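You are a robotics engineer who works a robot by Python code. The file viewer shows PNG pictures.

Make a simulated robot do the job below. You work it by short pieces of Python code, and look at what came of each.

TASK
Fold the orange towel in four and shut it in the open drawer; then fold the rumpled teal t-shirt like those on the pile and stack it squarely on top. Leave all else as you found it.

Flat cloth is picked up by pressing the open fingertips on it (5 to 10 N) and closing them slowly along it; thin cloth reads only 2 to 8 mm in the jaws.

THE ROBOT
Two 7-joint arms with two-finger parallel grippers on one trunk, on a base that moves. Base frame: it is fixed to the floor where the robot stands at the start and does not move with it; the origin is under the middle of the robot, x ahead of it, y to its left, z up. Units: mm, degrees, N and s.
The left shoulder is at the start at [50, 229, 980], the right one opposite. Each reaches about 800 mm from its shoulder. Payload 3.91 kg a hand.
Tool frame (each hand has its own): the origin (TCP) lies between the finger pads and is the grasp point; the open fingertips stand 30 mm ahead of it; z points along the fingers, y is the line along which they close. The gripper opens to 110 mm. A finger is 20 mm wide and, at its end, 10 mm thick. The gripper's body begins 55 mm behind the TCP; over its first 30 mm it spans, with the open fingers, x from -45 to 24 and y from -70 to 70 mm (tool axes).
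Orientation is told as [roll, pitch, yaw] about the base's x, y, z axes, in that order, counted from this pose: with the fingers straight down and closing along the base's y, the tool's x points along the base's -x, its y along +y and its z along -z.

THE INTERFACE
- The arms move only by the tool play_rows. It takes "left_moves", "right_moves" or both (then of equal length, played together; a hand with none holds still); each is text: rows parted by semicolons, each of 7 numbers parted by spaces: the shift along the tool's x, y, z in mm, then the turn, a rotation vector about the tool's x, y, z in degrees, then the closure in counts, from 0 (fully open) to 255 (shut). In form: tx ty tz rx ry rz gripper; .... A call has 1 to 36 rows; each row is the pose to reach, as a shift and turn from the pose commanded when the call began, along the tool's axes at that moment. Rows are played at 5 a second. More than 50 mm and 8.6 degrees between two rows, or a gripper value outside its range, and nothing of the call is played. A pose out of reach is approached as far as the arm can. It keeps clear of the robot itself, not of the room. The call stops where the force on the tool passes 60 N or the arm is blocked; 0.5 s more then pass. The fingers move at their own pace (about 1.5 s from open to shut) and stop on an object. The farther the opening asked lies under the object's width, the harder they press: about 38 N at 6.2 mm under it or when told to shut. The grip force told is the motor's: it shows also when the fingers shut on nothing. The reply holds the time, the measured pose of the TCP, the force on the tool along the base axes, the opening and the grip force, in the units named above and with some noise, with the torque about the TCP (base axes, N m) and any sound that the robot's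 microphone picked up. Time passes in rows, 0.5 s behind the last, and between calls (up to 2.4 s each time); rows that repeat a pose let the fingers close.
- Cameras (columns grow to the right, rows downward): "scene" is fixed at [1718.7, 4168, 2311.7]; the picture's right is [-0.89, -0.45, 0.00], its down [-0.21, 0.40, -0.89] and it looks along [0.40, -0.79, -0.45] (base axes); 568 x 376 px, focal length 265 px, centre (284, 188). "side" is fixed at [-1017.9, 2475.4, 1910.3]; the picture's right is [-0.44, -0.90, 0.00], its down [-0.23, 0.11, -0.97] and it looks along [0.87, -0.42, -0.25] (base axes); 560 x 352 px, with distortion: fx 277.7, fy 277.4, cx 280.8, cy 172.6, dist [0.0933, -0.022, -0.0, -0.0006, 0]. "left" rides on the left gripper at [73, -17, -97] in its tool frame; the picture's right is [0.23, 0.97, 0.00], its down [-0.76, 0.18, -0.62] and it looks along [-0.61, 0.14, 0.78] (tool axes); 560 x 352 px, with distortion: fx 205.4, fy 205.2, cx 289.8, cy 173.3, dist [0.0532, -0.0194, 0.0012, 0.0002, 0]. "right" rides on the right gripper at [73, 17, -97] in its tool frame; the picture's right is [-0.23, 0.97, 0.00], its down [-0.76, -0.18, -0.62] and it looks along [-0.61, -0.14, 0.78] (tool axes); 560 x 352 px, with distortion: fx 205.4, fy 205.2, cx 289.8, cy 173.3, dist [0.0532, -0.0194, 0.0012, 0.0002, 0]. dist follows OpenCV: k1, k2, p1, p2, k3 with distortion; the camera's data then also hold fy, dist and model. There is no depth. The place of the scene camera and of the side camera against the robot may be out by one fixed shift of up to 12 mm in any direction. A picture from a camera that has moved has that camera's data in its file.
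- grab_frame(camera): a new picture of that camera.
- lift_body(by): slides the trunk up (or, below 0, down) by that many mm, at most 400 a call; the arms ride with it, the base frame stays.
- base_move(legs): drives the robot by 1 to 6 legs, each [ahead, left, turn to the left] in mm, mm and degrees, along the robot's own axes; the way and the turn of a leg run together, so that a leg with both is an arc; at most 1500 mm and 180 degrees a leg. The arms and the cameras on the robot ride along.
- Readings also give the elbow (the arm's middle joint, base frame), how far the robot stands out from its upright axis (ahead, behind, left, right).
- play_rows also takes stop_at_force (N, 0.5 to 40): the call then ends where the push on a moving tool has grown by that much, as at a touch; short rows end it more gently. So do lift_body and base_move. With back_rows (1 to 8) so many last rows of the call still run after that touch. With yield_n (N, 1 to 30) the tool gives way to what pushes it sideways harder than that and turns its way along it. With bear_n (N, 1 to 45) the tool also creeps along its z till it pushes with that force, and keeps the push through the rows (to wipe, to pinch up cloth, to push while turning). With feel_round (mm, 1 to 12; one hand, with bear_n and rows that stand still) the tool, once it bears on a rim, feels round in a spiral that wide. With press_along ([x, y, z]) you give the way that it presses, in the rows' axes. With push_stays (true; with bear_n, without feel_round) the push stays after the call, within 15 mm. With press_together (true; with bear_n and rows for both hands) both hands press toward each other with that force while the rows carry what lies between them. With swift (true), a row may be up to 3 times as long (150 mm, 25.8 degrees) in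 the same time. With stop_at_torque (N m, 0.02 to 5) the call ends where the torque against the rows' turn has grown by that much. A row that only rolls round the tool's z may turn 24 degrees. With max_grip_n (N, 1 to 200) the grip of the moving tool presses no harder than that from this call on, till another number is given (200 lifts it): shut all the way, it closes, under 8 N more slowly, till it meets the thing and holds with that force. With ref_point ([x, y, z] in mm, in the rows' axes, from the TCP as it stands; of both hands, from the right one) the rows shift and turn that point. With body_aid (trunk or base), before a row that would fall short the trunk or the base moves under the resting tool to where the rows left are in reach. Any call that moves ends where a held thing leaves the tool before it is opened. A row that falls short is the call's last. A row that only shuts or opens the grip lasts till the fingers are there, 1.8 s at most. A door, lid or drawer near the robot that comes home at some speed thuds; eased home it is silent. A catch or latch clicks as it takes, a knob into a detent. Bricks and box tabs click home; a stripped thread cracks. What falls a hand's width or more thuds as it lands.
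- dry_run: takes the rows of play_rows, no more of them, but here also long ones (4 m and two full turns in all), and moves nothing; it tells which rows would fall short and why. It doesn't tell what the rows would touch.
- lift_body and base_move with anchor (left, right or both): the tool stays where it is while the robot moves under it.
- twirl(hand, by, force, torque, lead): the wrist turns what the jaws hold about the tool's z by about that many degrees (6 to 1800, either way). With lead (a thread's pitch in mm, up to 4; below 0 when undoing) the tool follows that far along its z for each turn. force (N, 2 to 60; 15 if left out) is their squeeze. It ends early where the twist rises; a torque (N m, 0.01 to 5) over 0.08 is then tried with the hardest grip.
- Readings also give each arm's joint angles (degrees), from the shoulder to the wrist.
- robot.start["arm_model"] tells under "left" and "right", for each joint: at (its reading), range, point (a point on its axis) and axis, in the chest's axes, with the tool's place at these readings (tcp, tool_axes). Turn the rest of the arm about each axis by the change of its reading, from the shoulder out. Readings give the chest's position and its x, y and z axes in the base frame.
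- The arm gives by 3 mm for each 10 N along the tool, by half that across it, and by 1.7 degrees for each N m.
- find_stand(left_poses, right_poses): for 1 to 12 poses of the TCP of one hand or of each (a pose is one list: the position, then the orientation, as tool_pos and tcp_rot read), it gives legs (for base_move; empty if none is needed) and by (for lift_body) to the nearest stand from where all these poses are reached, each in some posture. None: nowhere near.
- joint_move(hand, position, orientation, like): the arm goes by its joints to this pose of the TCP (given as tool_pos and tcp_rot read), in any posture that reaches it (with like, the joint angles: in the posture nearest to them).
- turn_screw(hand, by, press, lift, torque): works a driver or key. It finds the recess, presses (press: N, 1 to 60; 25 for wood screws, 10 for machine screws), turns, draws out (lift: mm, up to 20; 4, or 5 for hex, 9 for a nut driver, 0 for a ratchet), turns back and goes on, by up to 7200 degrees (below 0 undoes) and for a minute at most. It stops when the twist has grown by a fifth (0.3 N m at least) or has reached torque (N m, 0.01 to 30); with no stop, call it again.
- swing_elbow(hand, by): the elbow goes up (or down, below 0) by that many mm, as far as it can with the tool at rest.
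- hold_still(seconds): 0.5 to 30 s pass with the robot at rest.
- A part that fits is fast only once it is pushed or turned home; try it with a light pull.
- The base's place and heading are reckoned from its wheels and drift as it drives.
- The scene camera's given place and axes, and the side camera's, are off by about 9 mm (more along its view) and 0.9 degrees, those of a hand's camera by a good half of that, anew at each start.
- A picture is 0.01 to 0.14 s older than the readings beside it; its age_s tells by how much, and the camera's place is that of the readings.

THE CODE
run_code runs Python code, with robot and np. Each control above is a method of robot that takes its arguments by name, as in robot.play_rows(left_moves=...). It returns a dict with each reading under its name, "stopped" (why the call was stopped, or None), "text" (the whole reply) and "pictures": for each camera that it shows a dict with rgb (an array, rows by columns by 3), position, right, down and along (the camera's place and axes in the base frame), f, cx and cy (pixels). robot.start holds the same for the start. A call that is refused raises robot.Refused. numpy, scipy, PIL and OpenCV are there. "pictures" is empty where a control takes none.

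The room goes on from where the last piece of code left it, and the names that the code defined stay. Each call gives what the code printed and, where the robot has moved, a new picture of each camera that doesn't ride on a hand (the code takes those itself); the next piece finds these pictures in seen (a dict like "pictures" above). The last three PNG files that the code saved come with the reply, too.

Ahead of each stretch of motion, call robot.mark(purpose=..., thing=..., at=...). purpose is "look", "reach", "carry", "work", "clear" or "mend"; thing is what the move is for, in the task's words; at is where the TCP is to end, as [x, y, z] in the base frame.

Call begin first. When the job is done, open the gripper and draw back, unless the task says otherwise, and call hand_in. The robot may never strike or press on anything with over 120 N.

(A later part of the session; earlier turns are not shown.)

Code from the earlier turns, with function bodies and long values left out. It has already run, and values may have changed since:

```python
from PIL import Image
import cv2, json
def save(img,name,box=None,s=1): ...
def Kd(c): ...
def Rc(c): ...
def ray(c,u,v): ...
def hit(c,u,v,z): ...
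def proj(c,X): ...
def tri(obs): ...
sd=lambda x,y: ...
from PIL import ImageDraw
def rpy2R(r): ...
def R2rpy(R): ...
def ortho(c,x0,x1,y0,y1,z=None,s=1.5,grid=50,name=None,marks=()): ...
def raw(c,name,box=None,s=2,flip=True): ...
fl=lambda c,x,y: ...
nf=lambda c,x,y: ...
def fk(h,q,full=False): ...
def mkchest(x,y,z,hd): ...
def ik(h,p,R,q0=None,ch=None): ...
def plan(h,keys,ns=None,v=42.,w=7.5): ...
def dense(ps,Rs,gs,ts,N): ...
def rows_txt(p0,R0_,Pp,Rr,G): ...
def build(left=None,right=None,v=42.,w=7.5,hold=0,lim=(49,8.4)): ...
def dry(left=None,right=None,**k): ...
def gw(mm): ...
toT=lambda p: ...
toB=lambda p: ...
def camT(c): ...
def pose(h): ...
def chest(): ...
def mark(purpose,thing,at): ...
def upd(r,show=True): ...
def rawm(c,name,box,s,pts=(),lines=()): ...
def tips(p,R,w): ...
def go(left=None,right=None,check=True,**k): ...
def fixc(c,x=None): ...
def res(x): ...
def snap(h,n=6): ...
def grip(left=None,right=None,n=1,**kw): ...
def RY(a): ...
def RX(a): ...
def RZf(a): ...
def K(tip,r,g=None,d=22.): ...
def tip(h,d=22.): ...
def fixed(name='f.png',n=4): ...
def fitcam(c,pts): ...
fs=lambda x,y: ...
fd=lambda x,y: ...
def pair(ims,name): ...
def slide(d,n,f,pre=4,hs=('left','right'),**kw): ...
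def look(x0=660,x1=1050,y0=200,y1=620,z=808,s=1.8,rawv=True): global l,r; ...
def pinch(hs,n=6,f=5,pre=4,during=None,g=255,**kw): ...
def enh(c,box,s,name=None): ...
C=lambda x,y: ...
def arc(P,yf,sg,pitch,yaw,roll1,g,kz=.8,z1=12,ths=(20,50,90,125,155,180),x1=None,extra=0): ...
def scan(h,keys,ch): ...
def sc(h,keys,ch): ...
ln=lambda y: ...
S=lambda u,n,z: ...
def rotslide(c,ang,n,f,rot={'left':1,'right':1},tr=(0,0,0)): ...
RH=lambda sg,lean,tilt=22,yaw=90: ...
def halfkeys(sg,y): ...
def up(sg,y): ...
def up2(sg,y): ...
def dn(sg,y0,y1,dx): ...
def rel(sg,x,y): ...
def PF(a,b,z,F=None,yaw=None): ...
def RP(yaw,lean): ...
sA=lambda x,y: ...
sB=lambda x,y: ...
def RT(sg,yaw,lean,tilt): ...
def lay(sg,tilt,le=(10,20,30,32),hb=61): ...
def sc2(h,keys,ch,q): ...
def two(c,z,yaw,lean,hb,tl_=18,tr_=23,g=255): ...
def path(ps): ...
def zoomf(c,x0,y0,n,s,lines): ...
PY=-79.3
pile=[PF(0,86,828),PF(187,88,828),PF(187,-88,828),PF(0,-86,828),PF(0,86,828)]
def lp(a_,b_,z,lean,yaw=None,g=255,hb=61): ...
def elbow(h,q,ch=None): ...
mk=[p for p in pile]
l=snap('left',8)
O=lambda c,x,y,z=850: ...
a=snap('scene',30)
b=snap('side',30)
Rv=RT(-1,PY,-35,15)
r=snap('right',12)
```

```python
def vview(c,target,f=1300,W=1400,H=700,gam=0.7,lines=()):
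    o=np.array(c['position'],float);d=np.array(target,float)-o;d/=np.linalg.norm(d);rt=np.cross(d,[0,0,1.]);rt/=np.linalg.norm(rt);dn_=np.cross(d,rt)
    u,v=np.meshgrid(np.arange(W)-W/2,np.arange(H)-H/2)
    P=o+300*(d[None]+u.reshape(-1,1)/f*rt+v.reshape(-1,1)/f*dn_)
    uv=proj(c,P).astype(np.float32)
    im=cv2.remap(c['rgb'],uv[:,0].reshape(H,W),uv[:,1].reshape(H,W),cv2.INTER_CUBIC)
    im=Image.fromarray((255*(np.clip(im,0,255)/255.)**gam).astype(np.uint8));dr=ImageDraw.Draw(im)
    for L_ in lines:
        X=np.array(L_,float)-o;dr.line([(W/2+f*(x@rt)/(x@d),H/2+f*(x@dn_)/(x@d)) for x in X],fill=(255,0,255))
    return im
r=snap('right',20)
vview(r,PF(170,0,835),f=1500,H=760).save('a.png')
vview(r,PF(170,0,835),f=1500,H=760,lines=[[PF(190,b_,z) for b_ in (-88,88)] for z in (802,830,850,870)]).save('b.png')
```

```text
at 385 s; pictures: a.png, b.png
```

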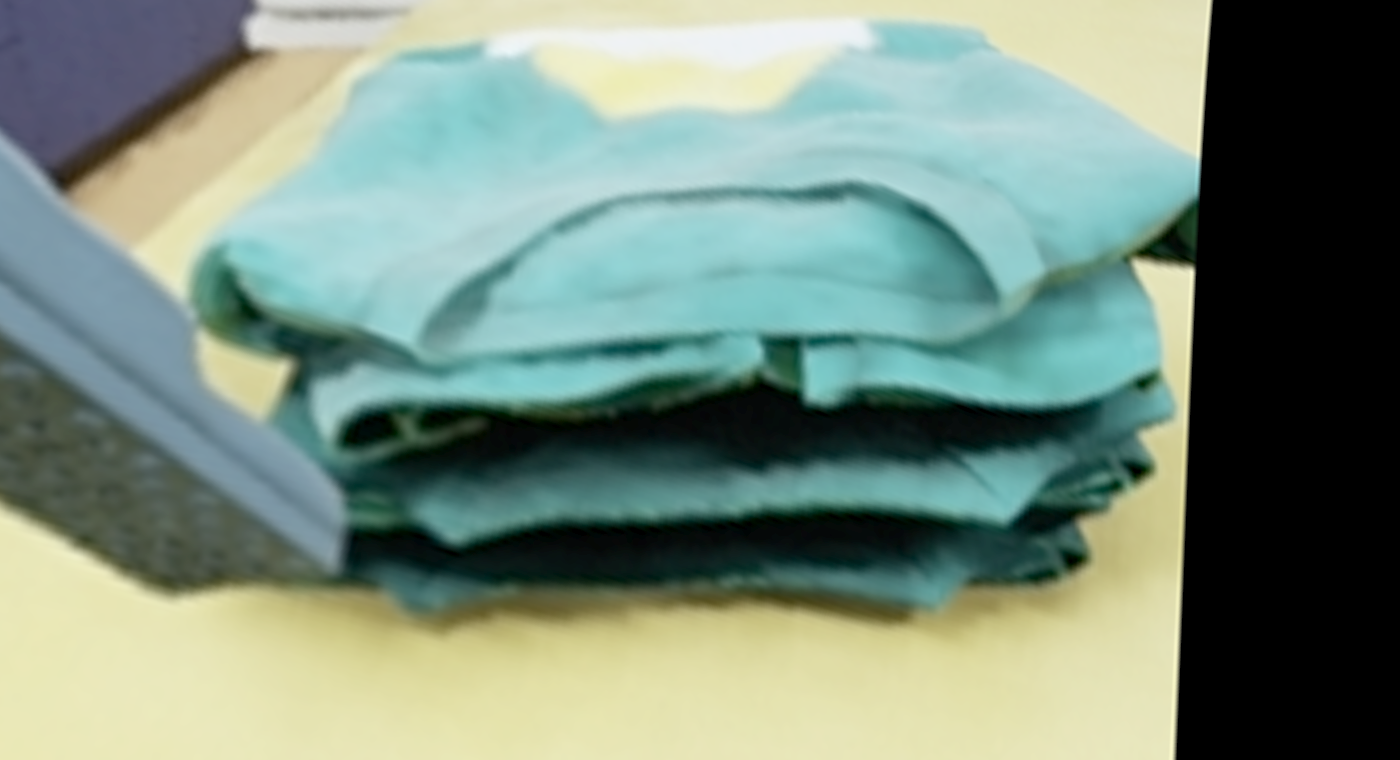

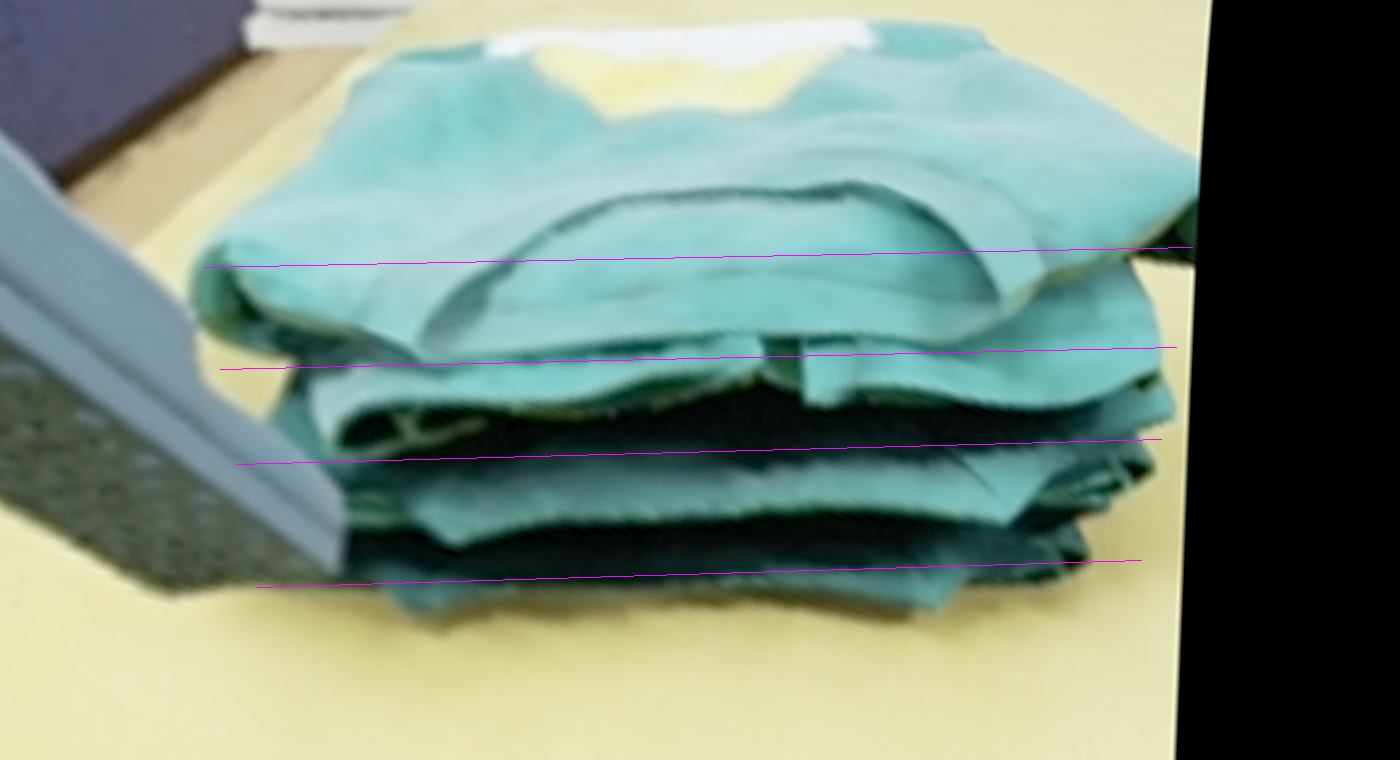

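```python
mark('work','folded teal t-shirt press flat',PF(95,62,875))
g=gw(104)
k1=two(*lp(97,0,915,0,g=g,hb=68));k2=two(*lp(95,0,856,0,g=g,hb=66))
go([K(PF(70,76,970),RT(1,PY,4,16),g,30),k1[0],k2[0]],[K([865,-170,935],RT(-1,PY,-15,20),g,30),k1[1],k2[1]],v=32)
slide({'left':[0,0,0],'right':[0,0,0]},2,8,pre=6)
print(tip('left',30),tip('right',30))
l=snap('left',8);r=snap('right',8)
pair([raw(l,None,s=1.4),raw(r,None,s=1.4)],'l.png')
a=snap('scene',16);b=snap('side',16)
pair([zoomf(a,461,162,28,27,[]),zoomf(b,394,191,32,24,[])],'f.png')
```

```text
t 388.3 stopped None chestT [ 478.   47. 1174.] hd 0.6
  left [967.2  13.6 884.7] [ 0.  15.9 10.6] F [ 0.1 -0.2  1.9] w 103.7 0.3 q [  78.   -1.  -90.   53.  -86.   90. -116.] el [ 829.  253. 1108.]
  right [816.5 -15.2 885.7] [  -0.1   23.9 -169.3] F [-0.6  0.1  0.7] w 101.5 0.2 q [  82.   29. -109.  132. -135.   81.  100.] el [ 807. -315. 1129.]
  >> left joints allow a turn about the tool's z of: [50.0, -290.0] | right joints allow a turn about the tool's z of: [110.0, -310.0]
t 390.6 stopped None chestT [ 477.   47. 1173.] hd 0.6
  left [965.1  13.3 879.4] [-0.2 15.7 10.6] F [ 2.9 -0.7  7.7] w 103.7 0.3 q [  77.   -1.  -90.   54.  -86.   89. -116.] el [ 829.  254. 1105.]
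  right [818.5 -14.8 880.8] [  -0.2   23.9 -169.3] F [-2.7 -0.2  6.3] w 104.4 0.1 q [  82.   29. -110.  131. -136.   80.  100.] el [ 806. -315. 1126.]
  >> left joints allow a turn about the tool's z of: [50.0, -290.0] | right joints allow a turn about the tool's z of: [110.0, -310.0]
[957.17776625  11.73542009 850.51942356] [830.46358317 -12.43758274 853.37254844]
at 392 s; pictures: scene, side, l.png, f.png
```

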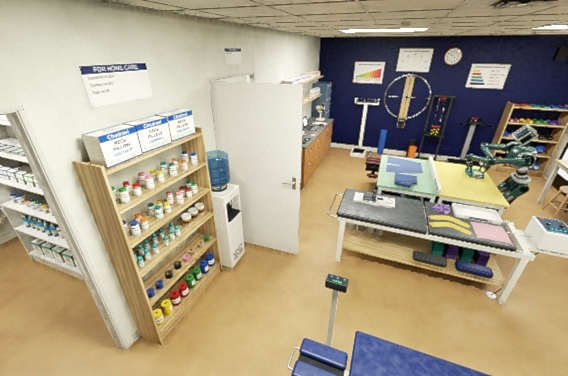

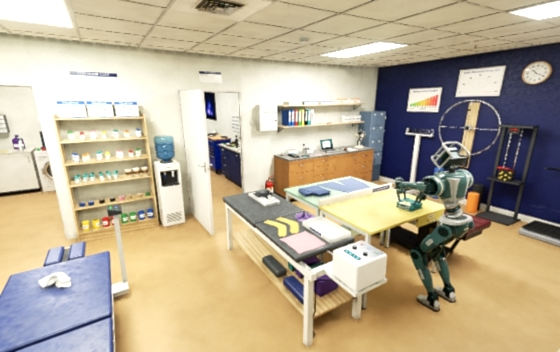

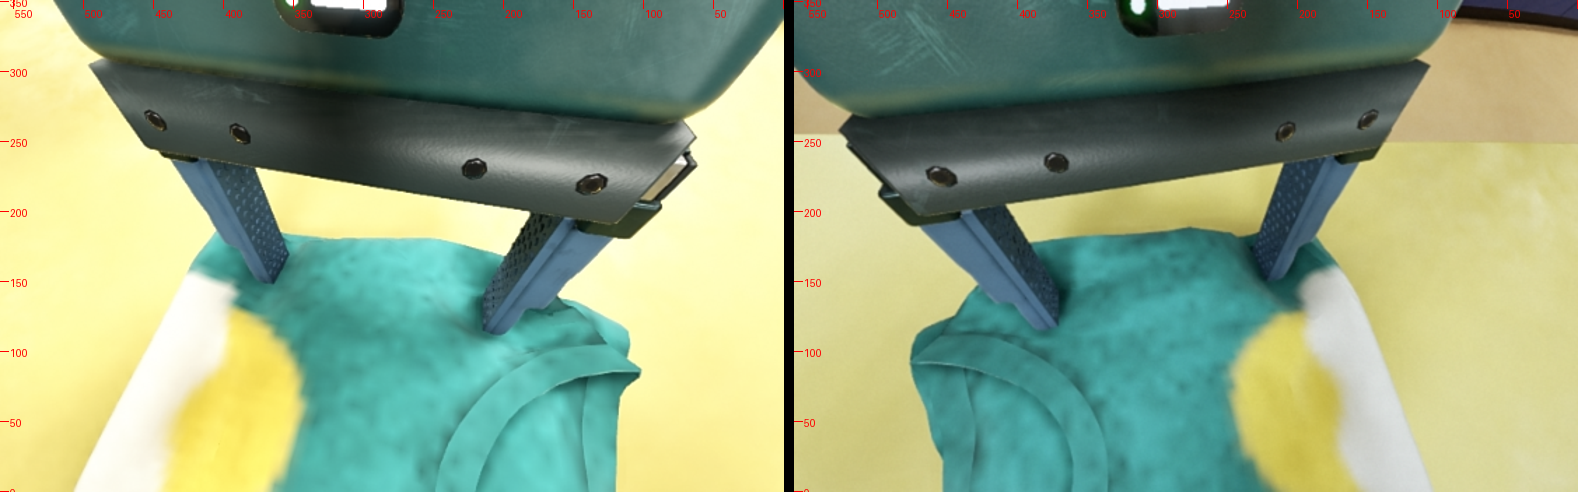

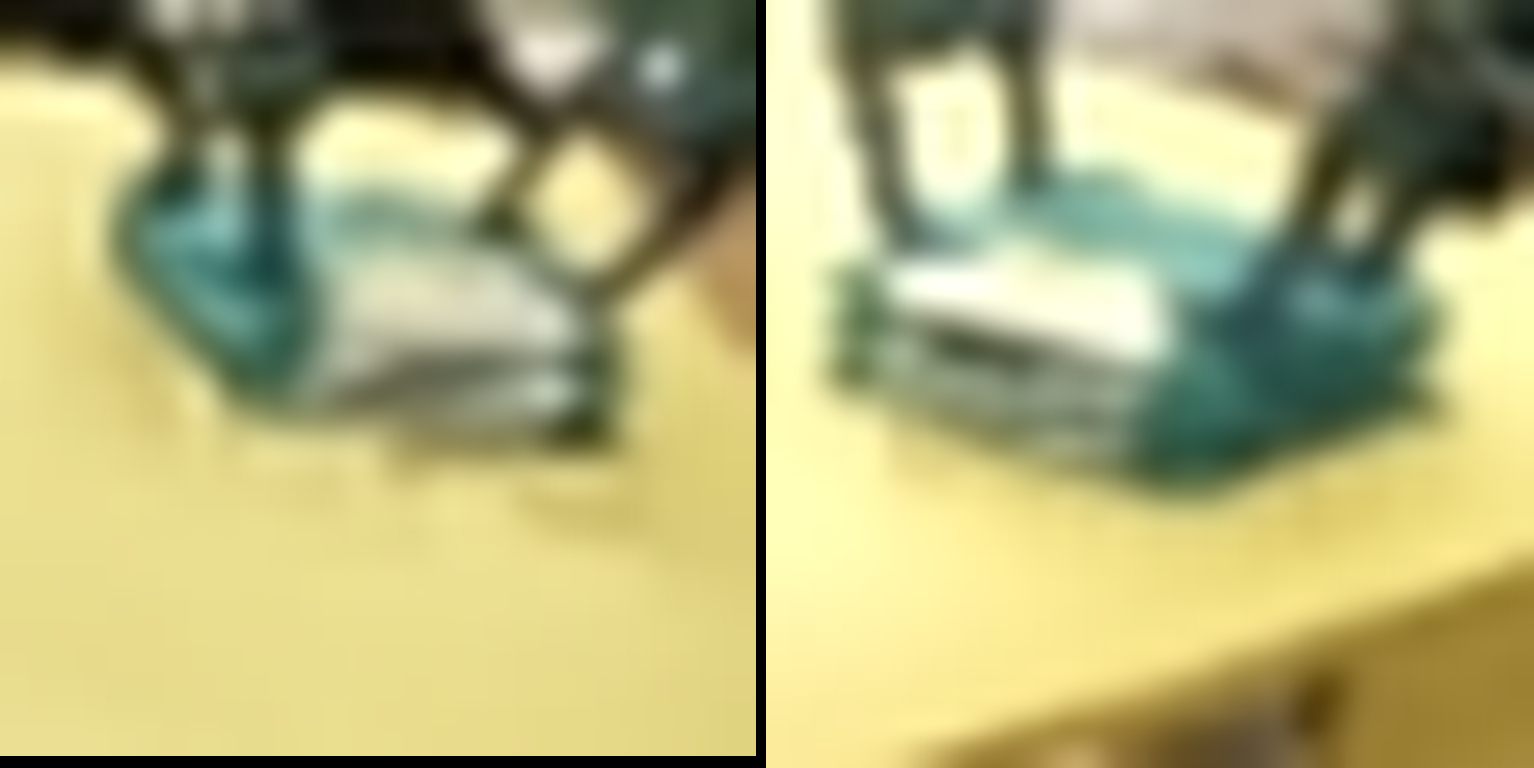

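```python
mark('clear','folded teal t-shirt',[800,-120,1080])
tl=tip('left',30);tr=tip('right',30)
go([K(tl+[6,1,40],RT(1,PY,0,16),g,30),K([900,120,1000],rpy2R([0,0,0]),g,30),K([800,200,1050],rpy2R([0,0,-25]),g,30)],
   [K(tr+[-8,-2,40],RT(-1,PY,0,24),g,30),K([840,-90,990],RT(-1,PY,-4,15),g,30),K([860,-120,1050],RT(-1,PY,-8,10),g,30)],v=34)
l=snap('left',12);r=snap('right',12)
pair([raw(l,None,s=1.4),raw(r,None,s=1.4)],'l.png')
pair([ortho(l,740,1060,-180,160,z=852,s=2.2,marks=mk),ortho(r,740,1060,-180,160,z=852,s=2.2,marks=mk)],'o.png')
a=snap('scene',24);b=snap('side',24)
pair([zoomf(a,461,162,28,27,[]),zoomf(b,394,191,32,24,[])],'f.png')
```

```text
t 394.4 stopped None chestT [ 478.   47. 1174.] hd 0.6
  left [ 800.   199.5 1077.9] [  0.2   0.5 -25. ] F [ 0.2 -0.6 -0.3] w 103.7 0.1 q [  96.   46.  -75.  129.  -75.  102. -121.] el [ 752.  487. 1201.]
  right [ 855.9 -125.5 1076.8] [  -8.3   10.  -170.9] F [-0.1  0.2  0.2] w 104.4 0.1 q [104.  57. -87. 126. -80.  85.  60.] el [ 710. -431. 1218.]
  >> left joints allow a turn about the tool's z of: [50.0, -300.0] | right joints allow a turn about the tool's z of: [110.0, -230.0]
at 394 s; pictures: scene, side, l.png, o.png, f.png
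```

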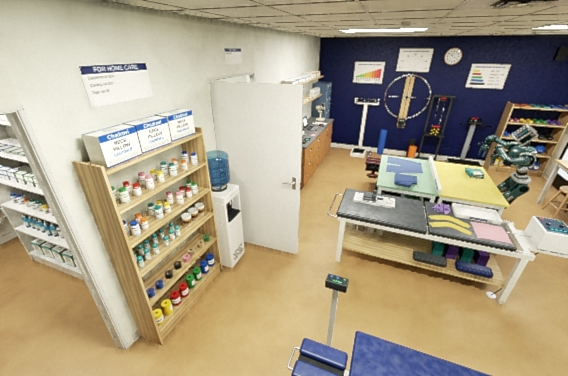

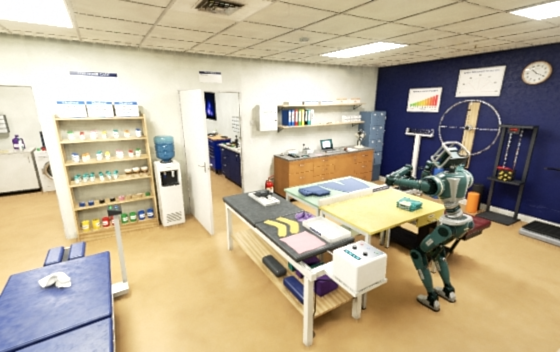

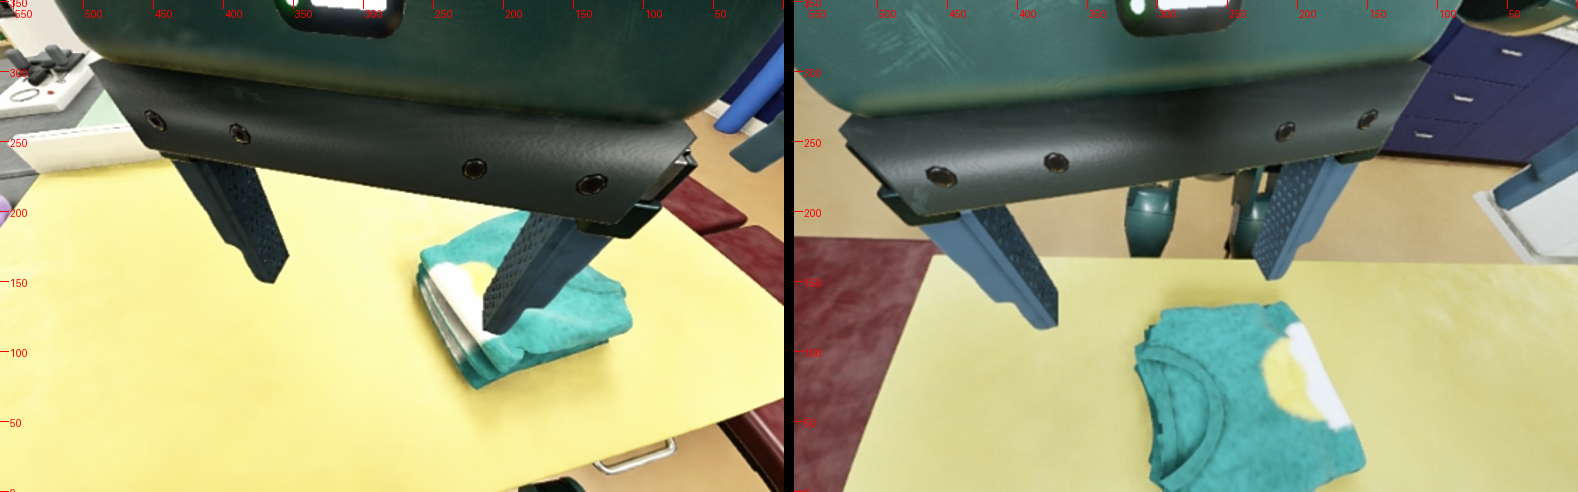

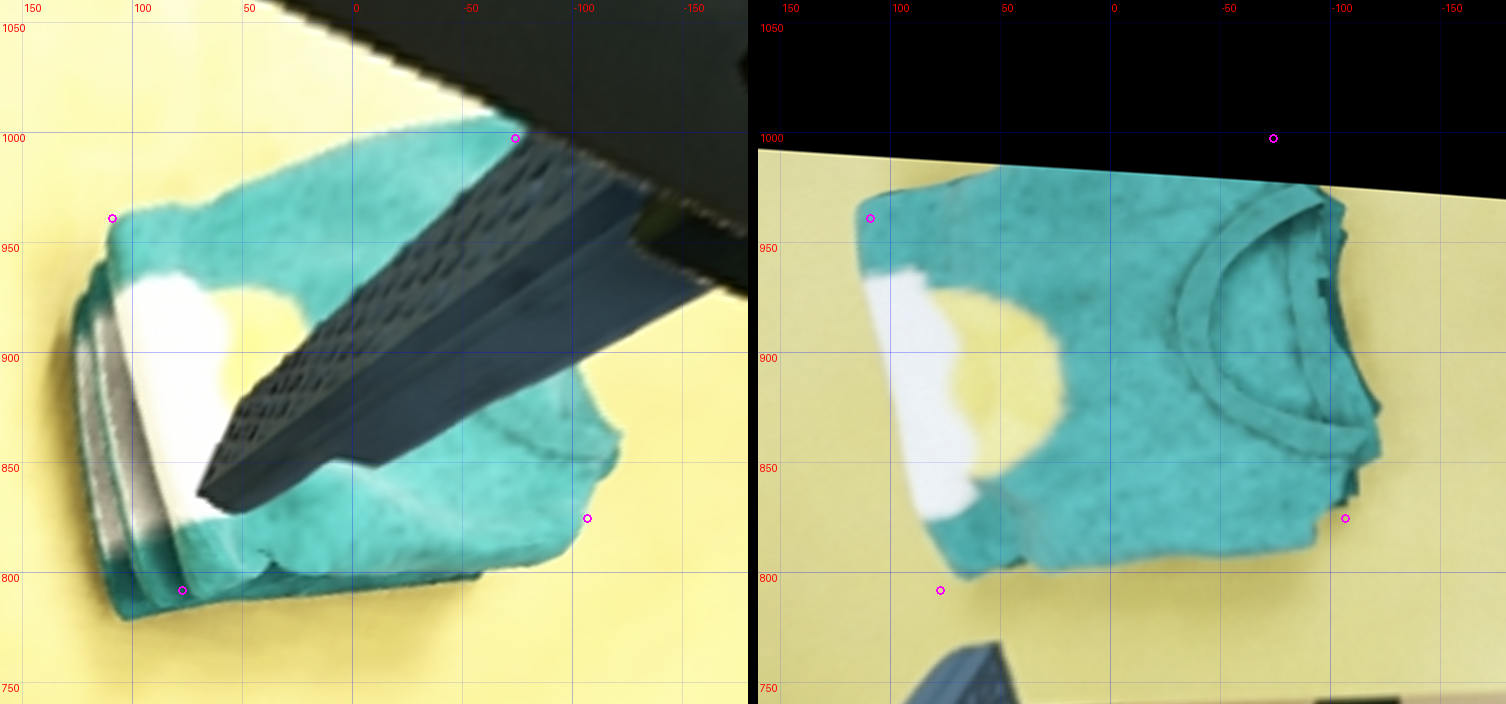

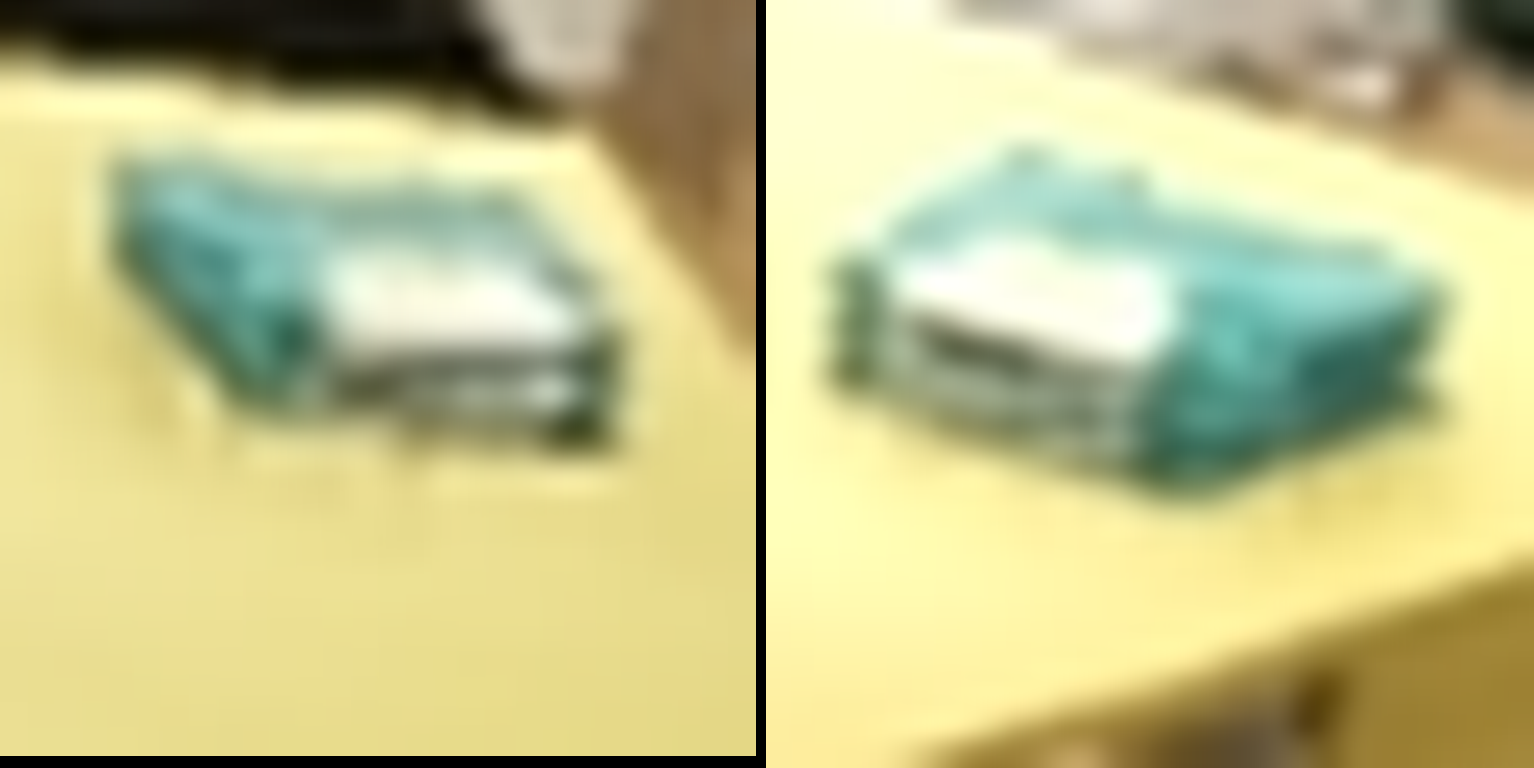

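```python
s0=robot.start['pictures']
def cr(rgb,box,s): return Image.fromarray(np.asarray(rgb).astype(np.uint8)).crop(box).resize(((box[2]-box[0])*s,(box[3]-box[1])*s),Image.LANCZOS)
top=[cr(s0['side']['rgb'],(215,165,500,320),3),cr(b['rgb'],(215,165,500,320),3)]
bot=[cr(s0['scene']['rgb'],(325,135,568,300),3),cr(a['rgb'],(325,135,568,300),3)]
pair(top,'a.png');pair(bot,'b.png')
pair([vview(l,PF(70,0,830),f=1200,W=800,H=600,gam=.9),raw(l,None,(20,0,220,100),4)],'c.png')
```

```text
at 394 s; pictures: a.png, b.png, c.png
```

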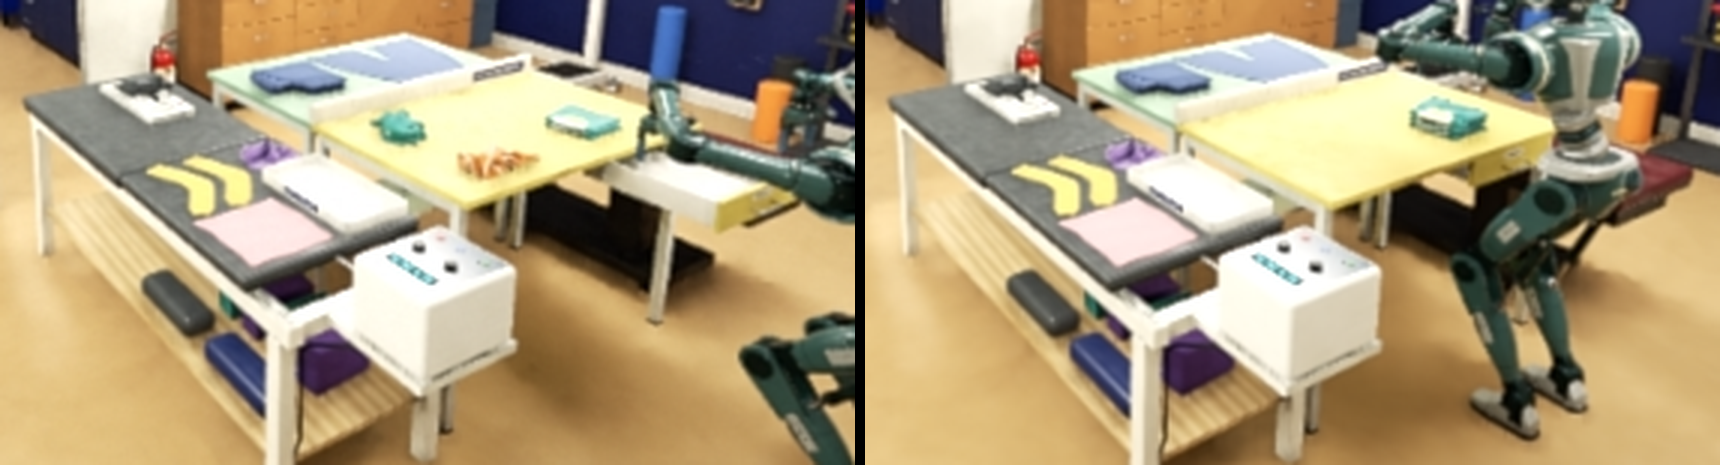

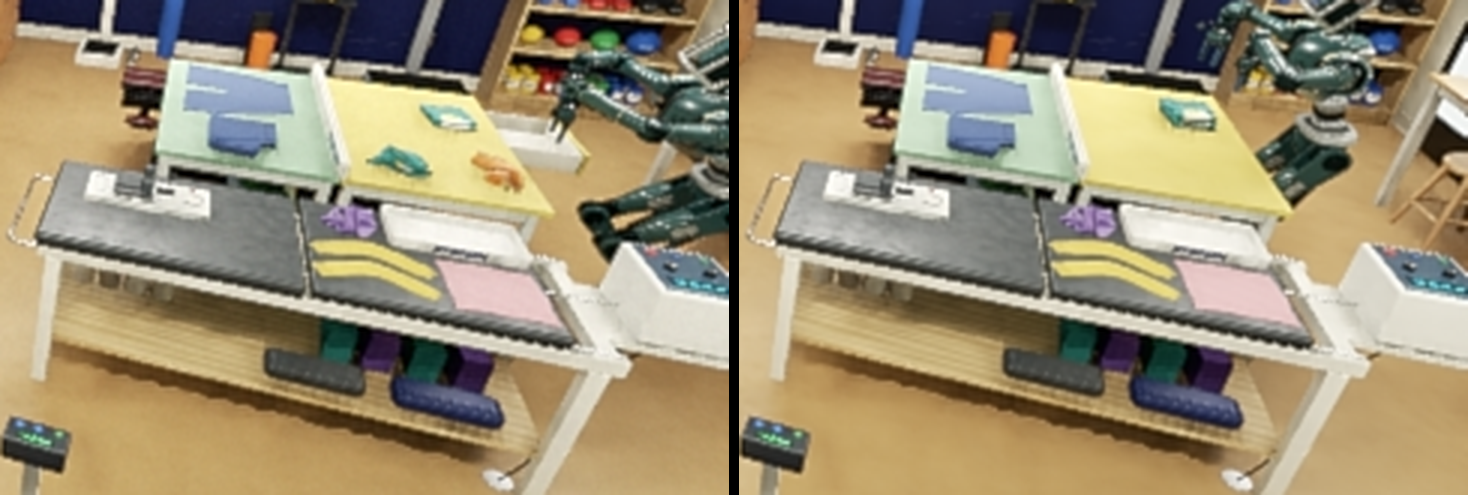

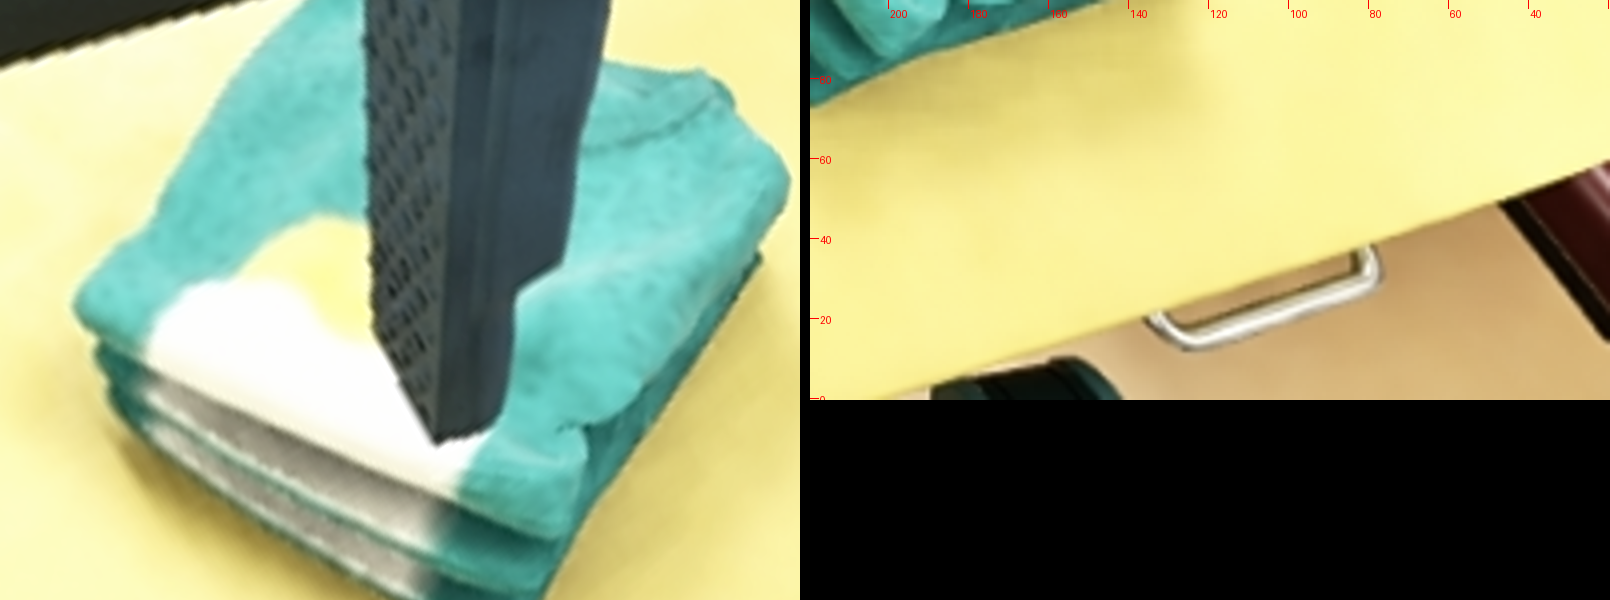

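Request:
hand_in()

```text
Handed in.
```

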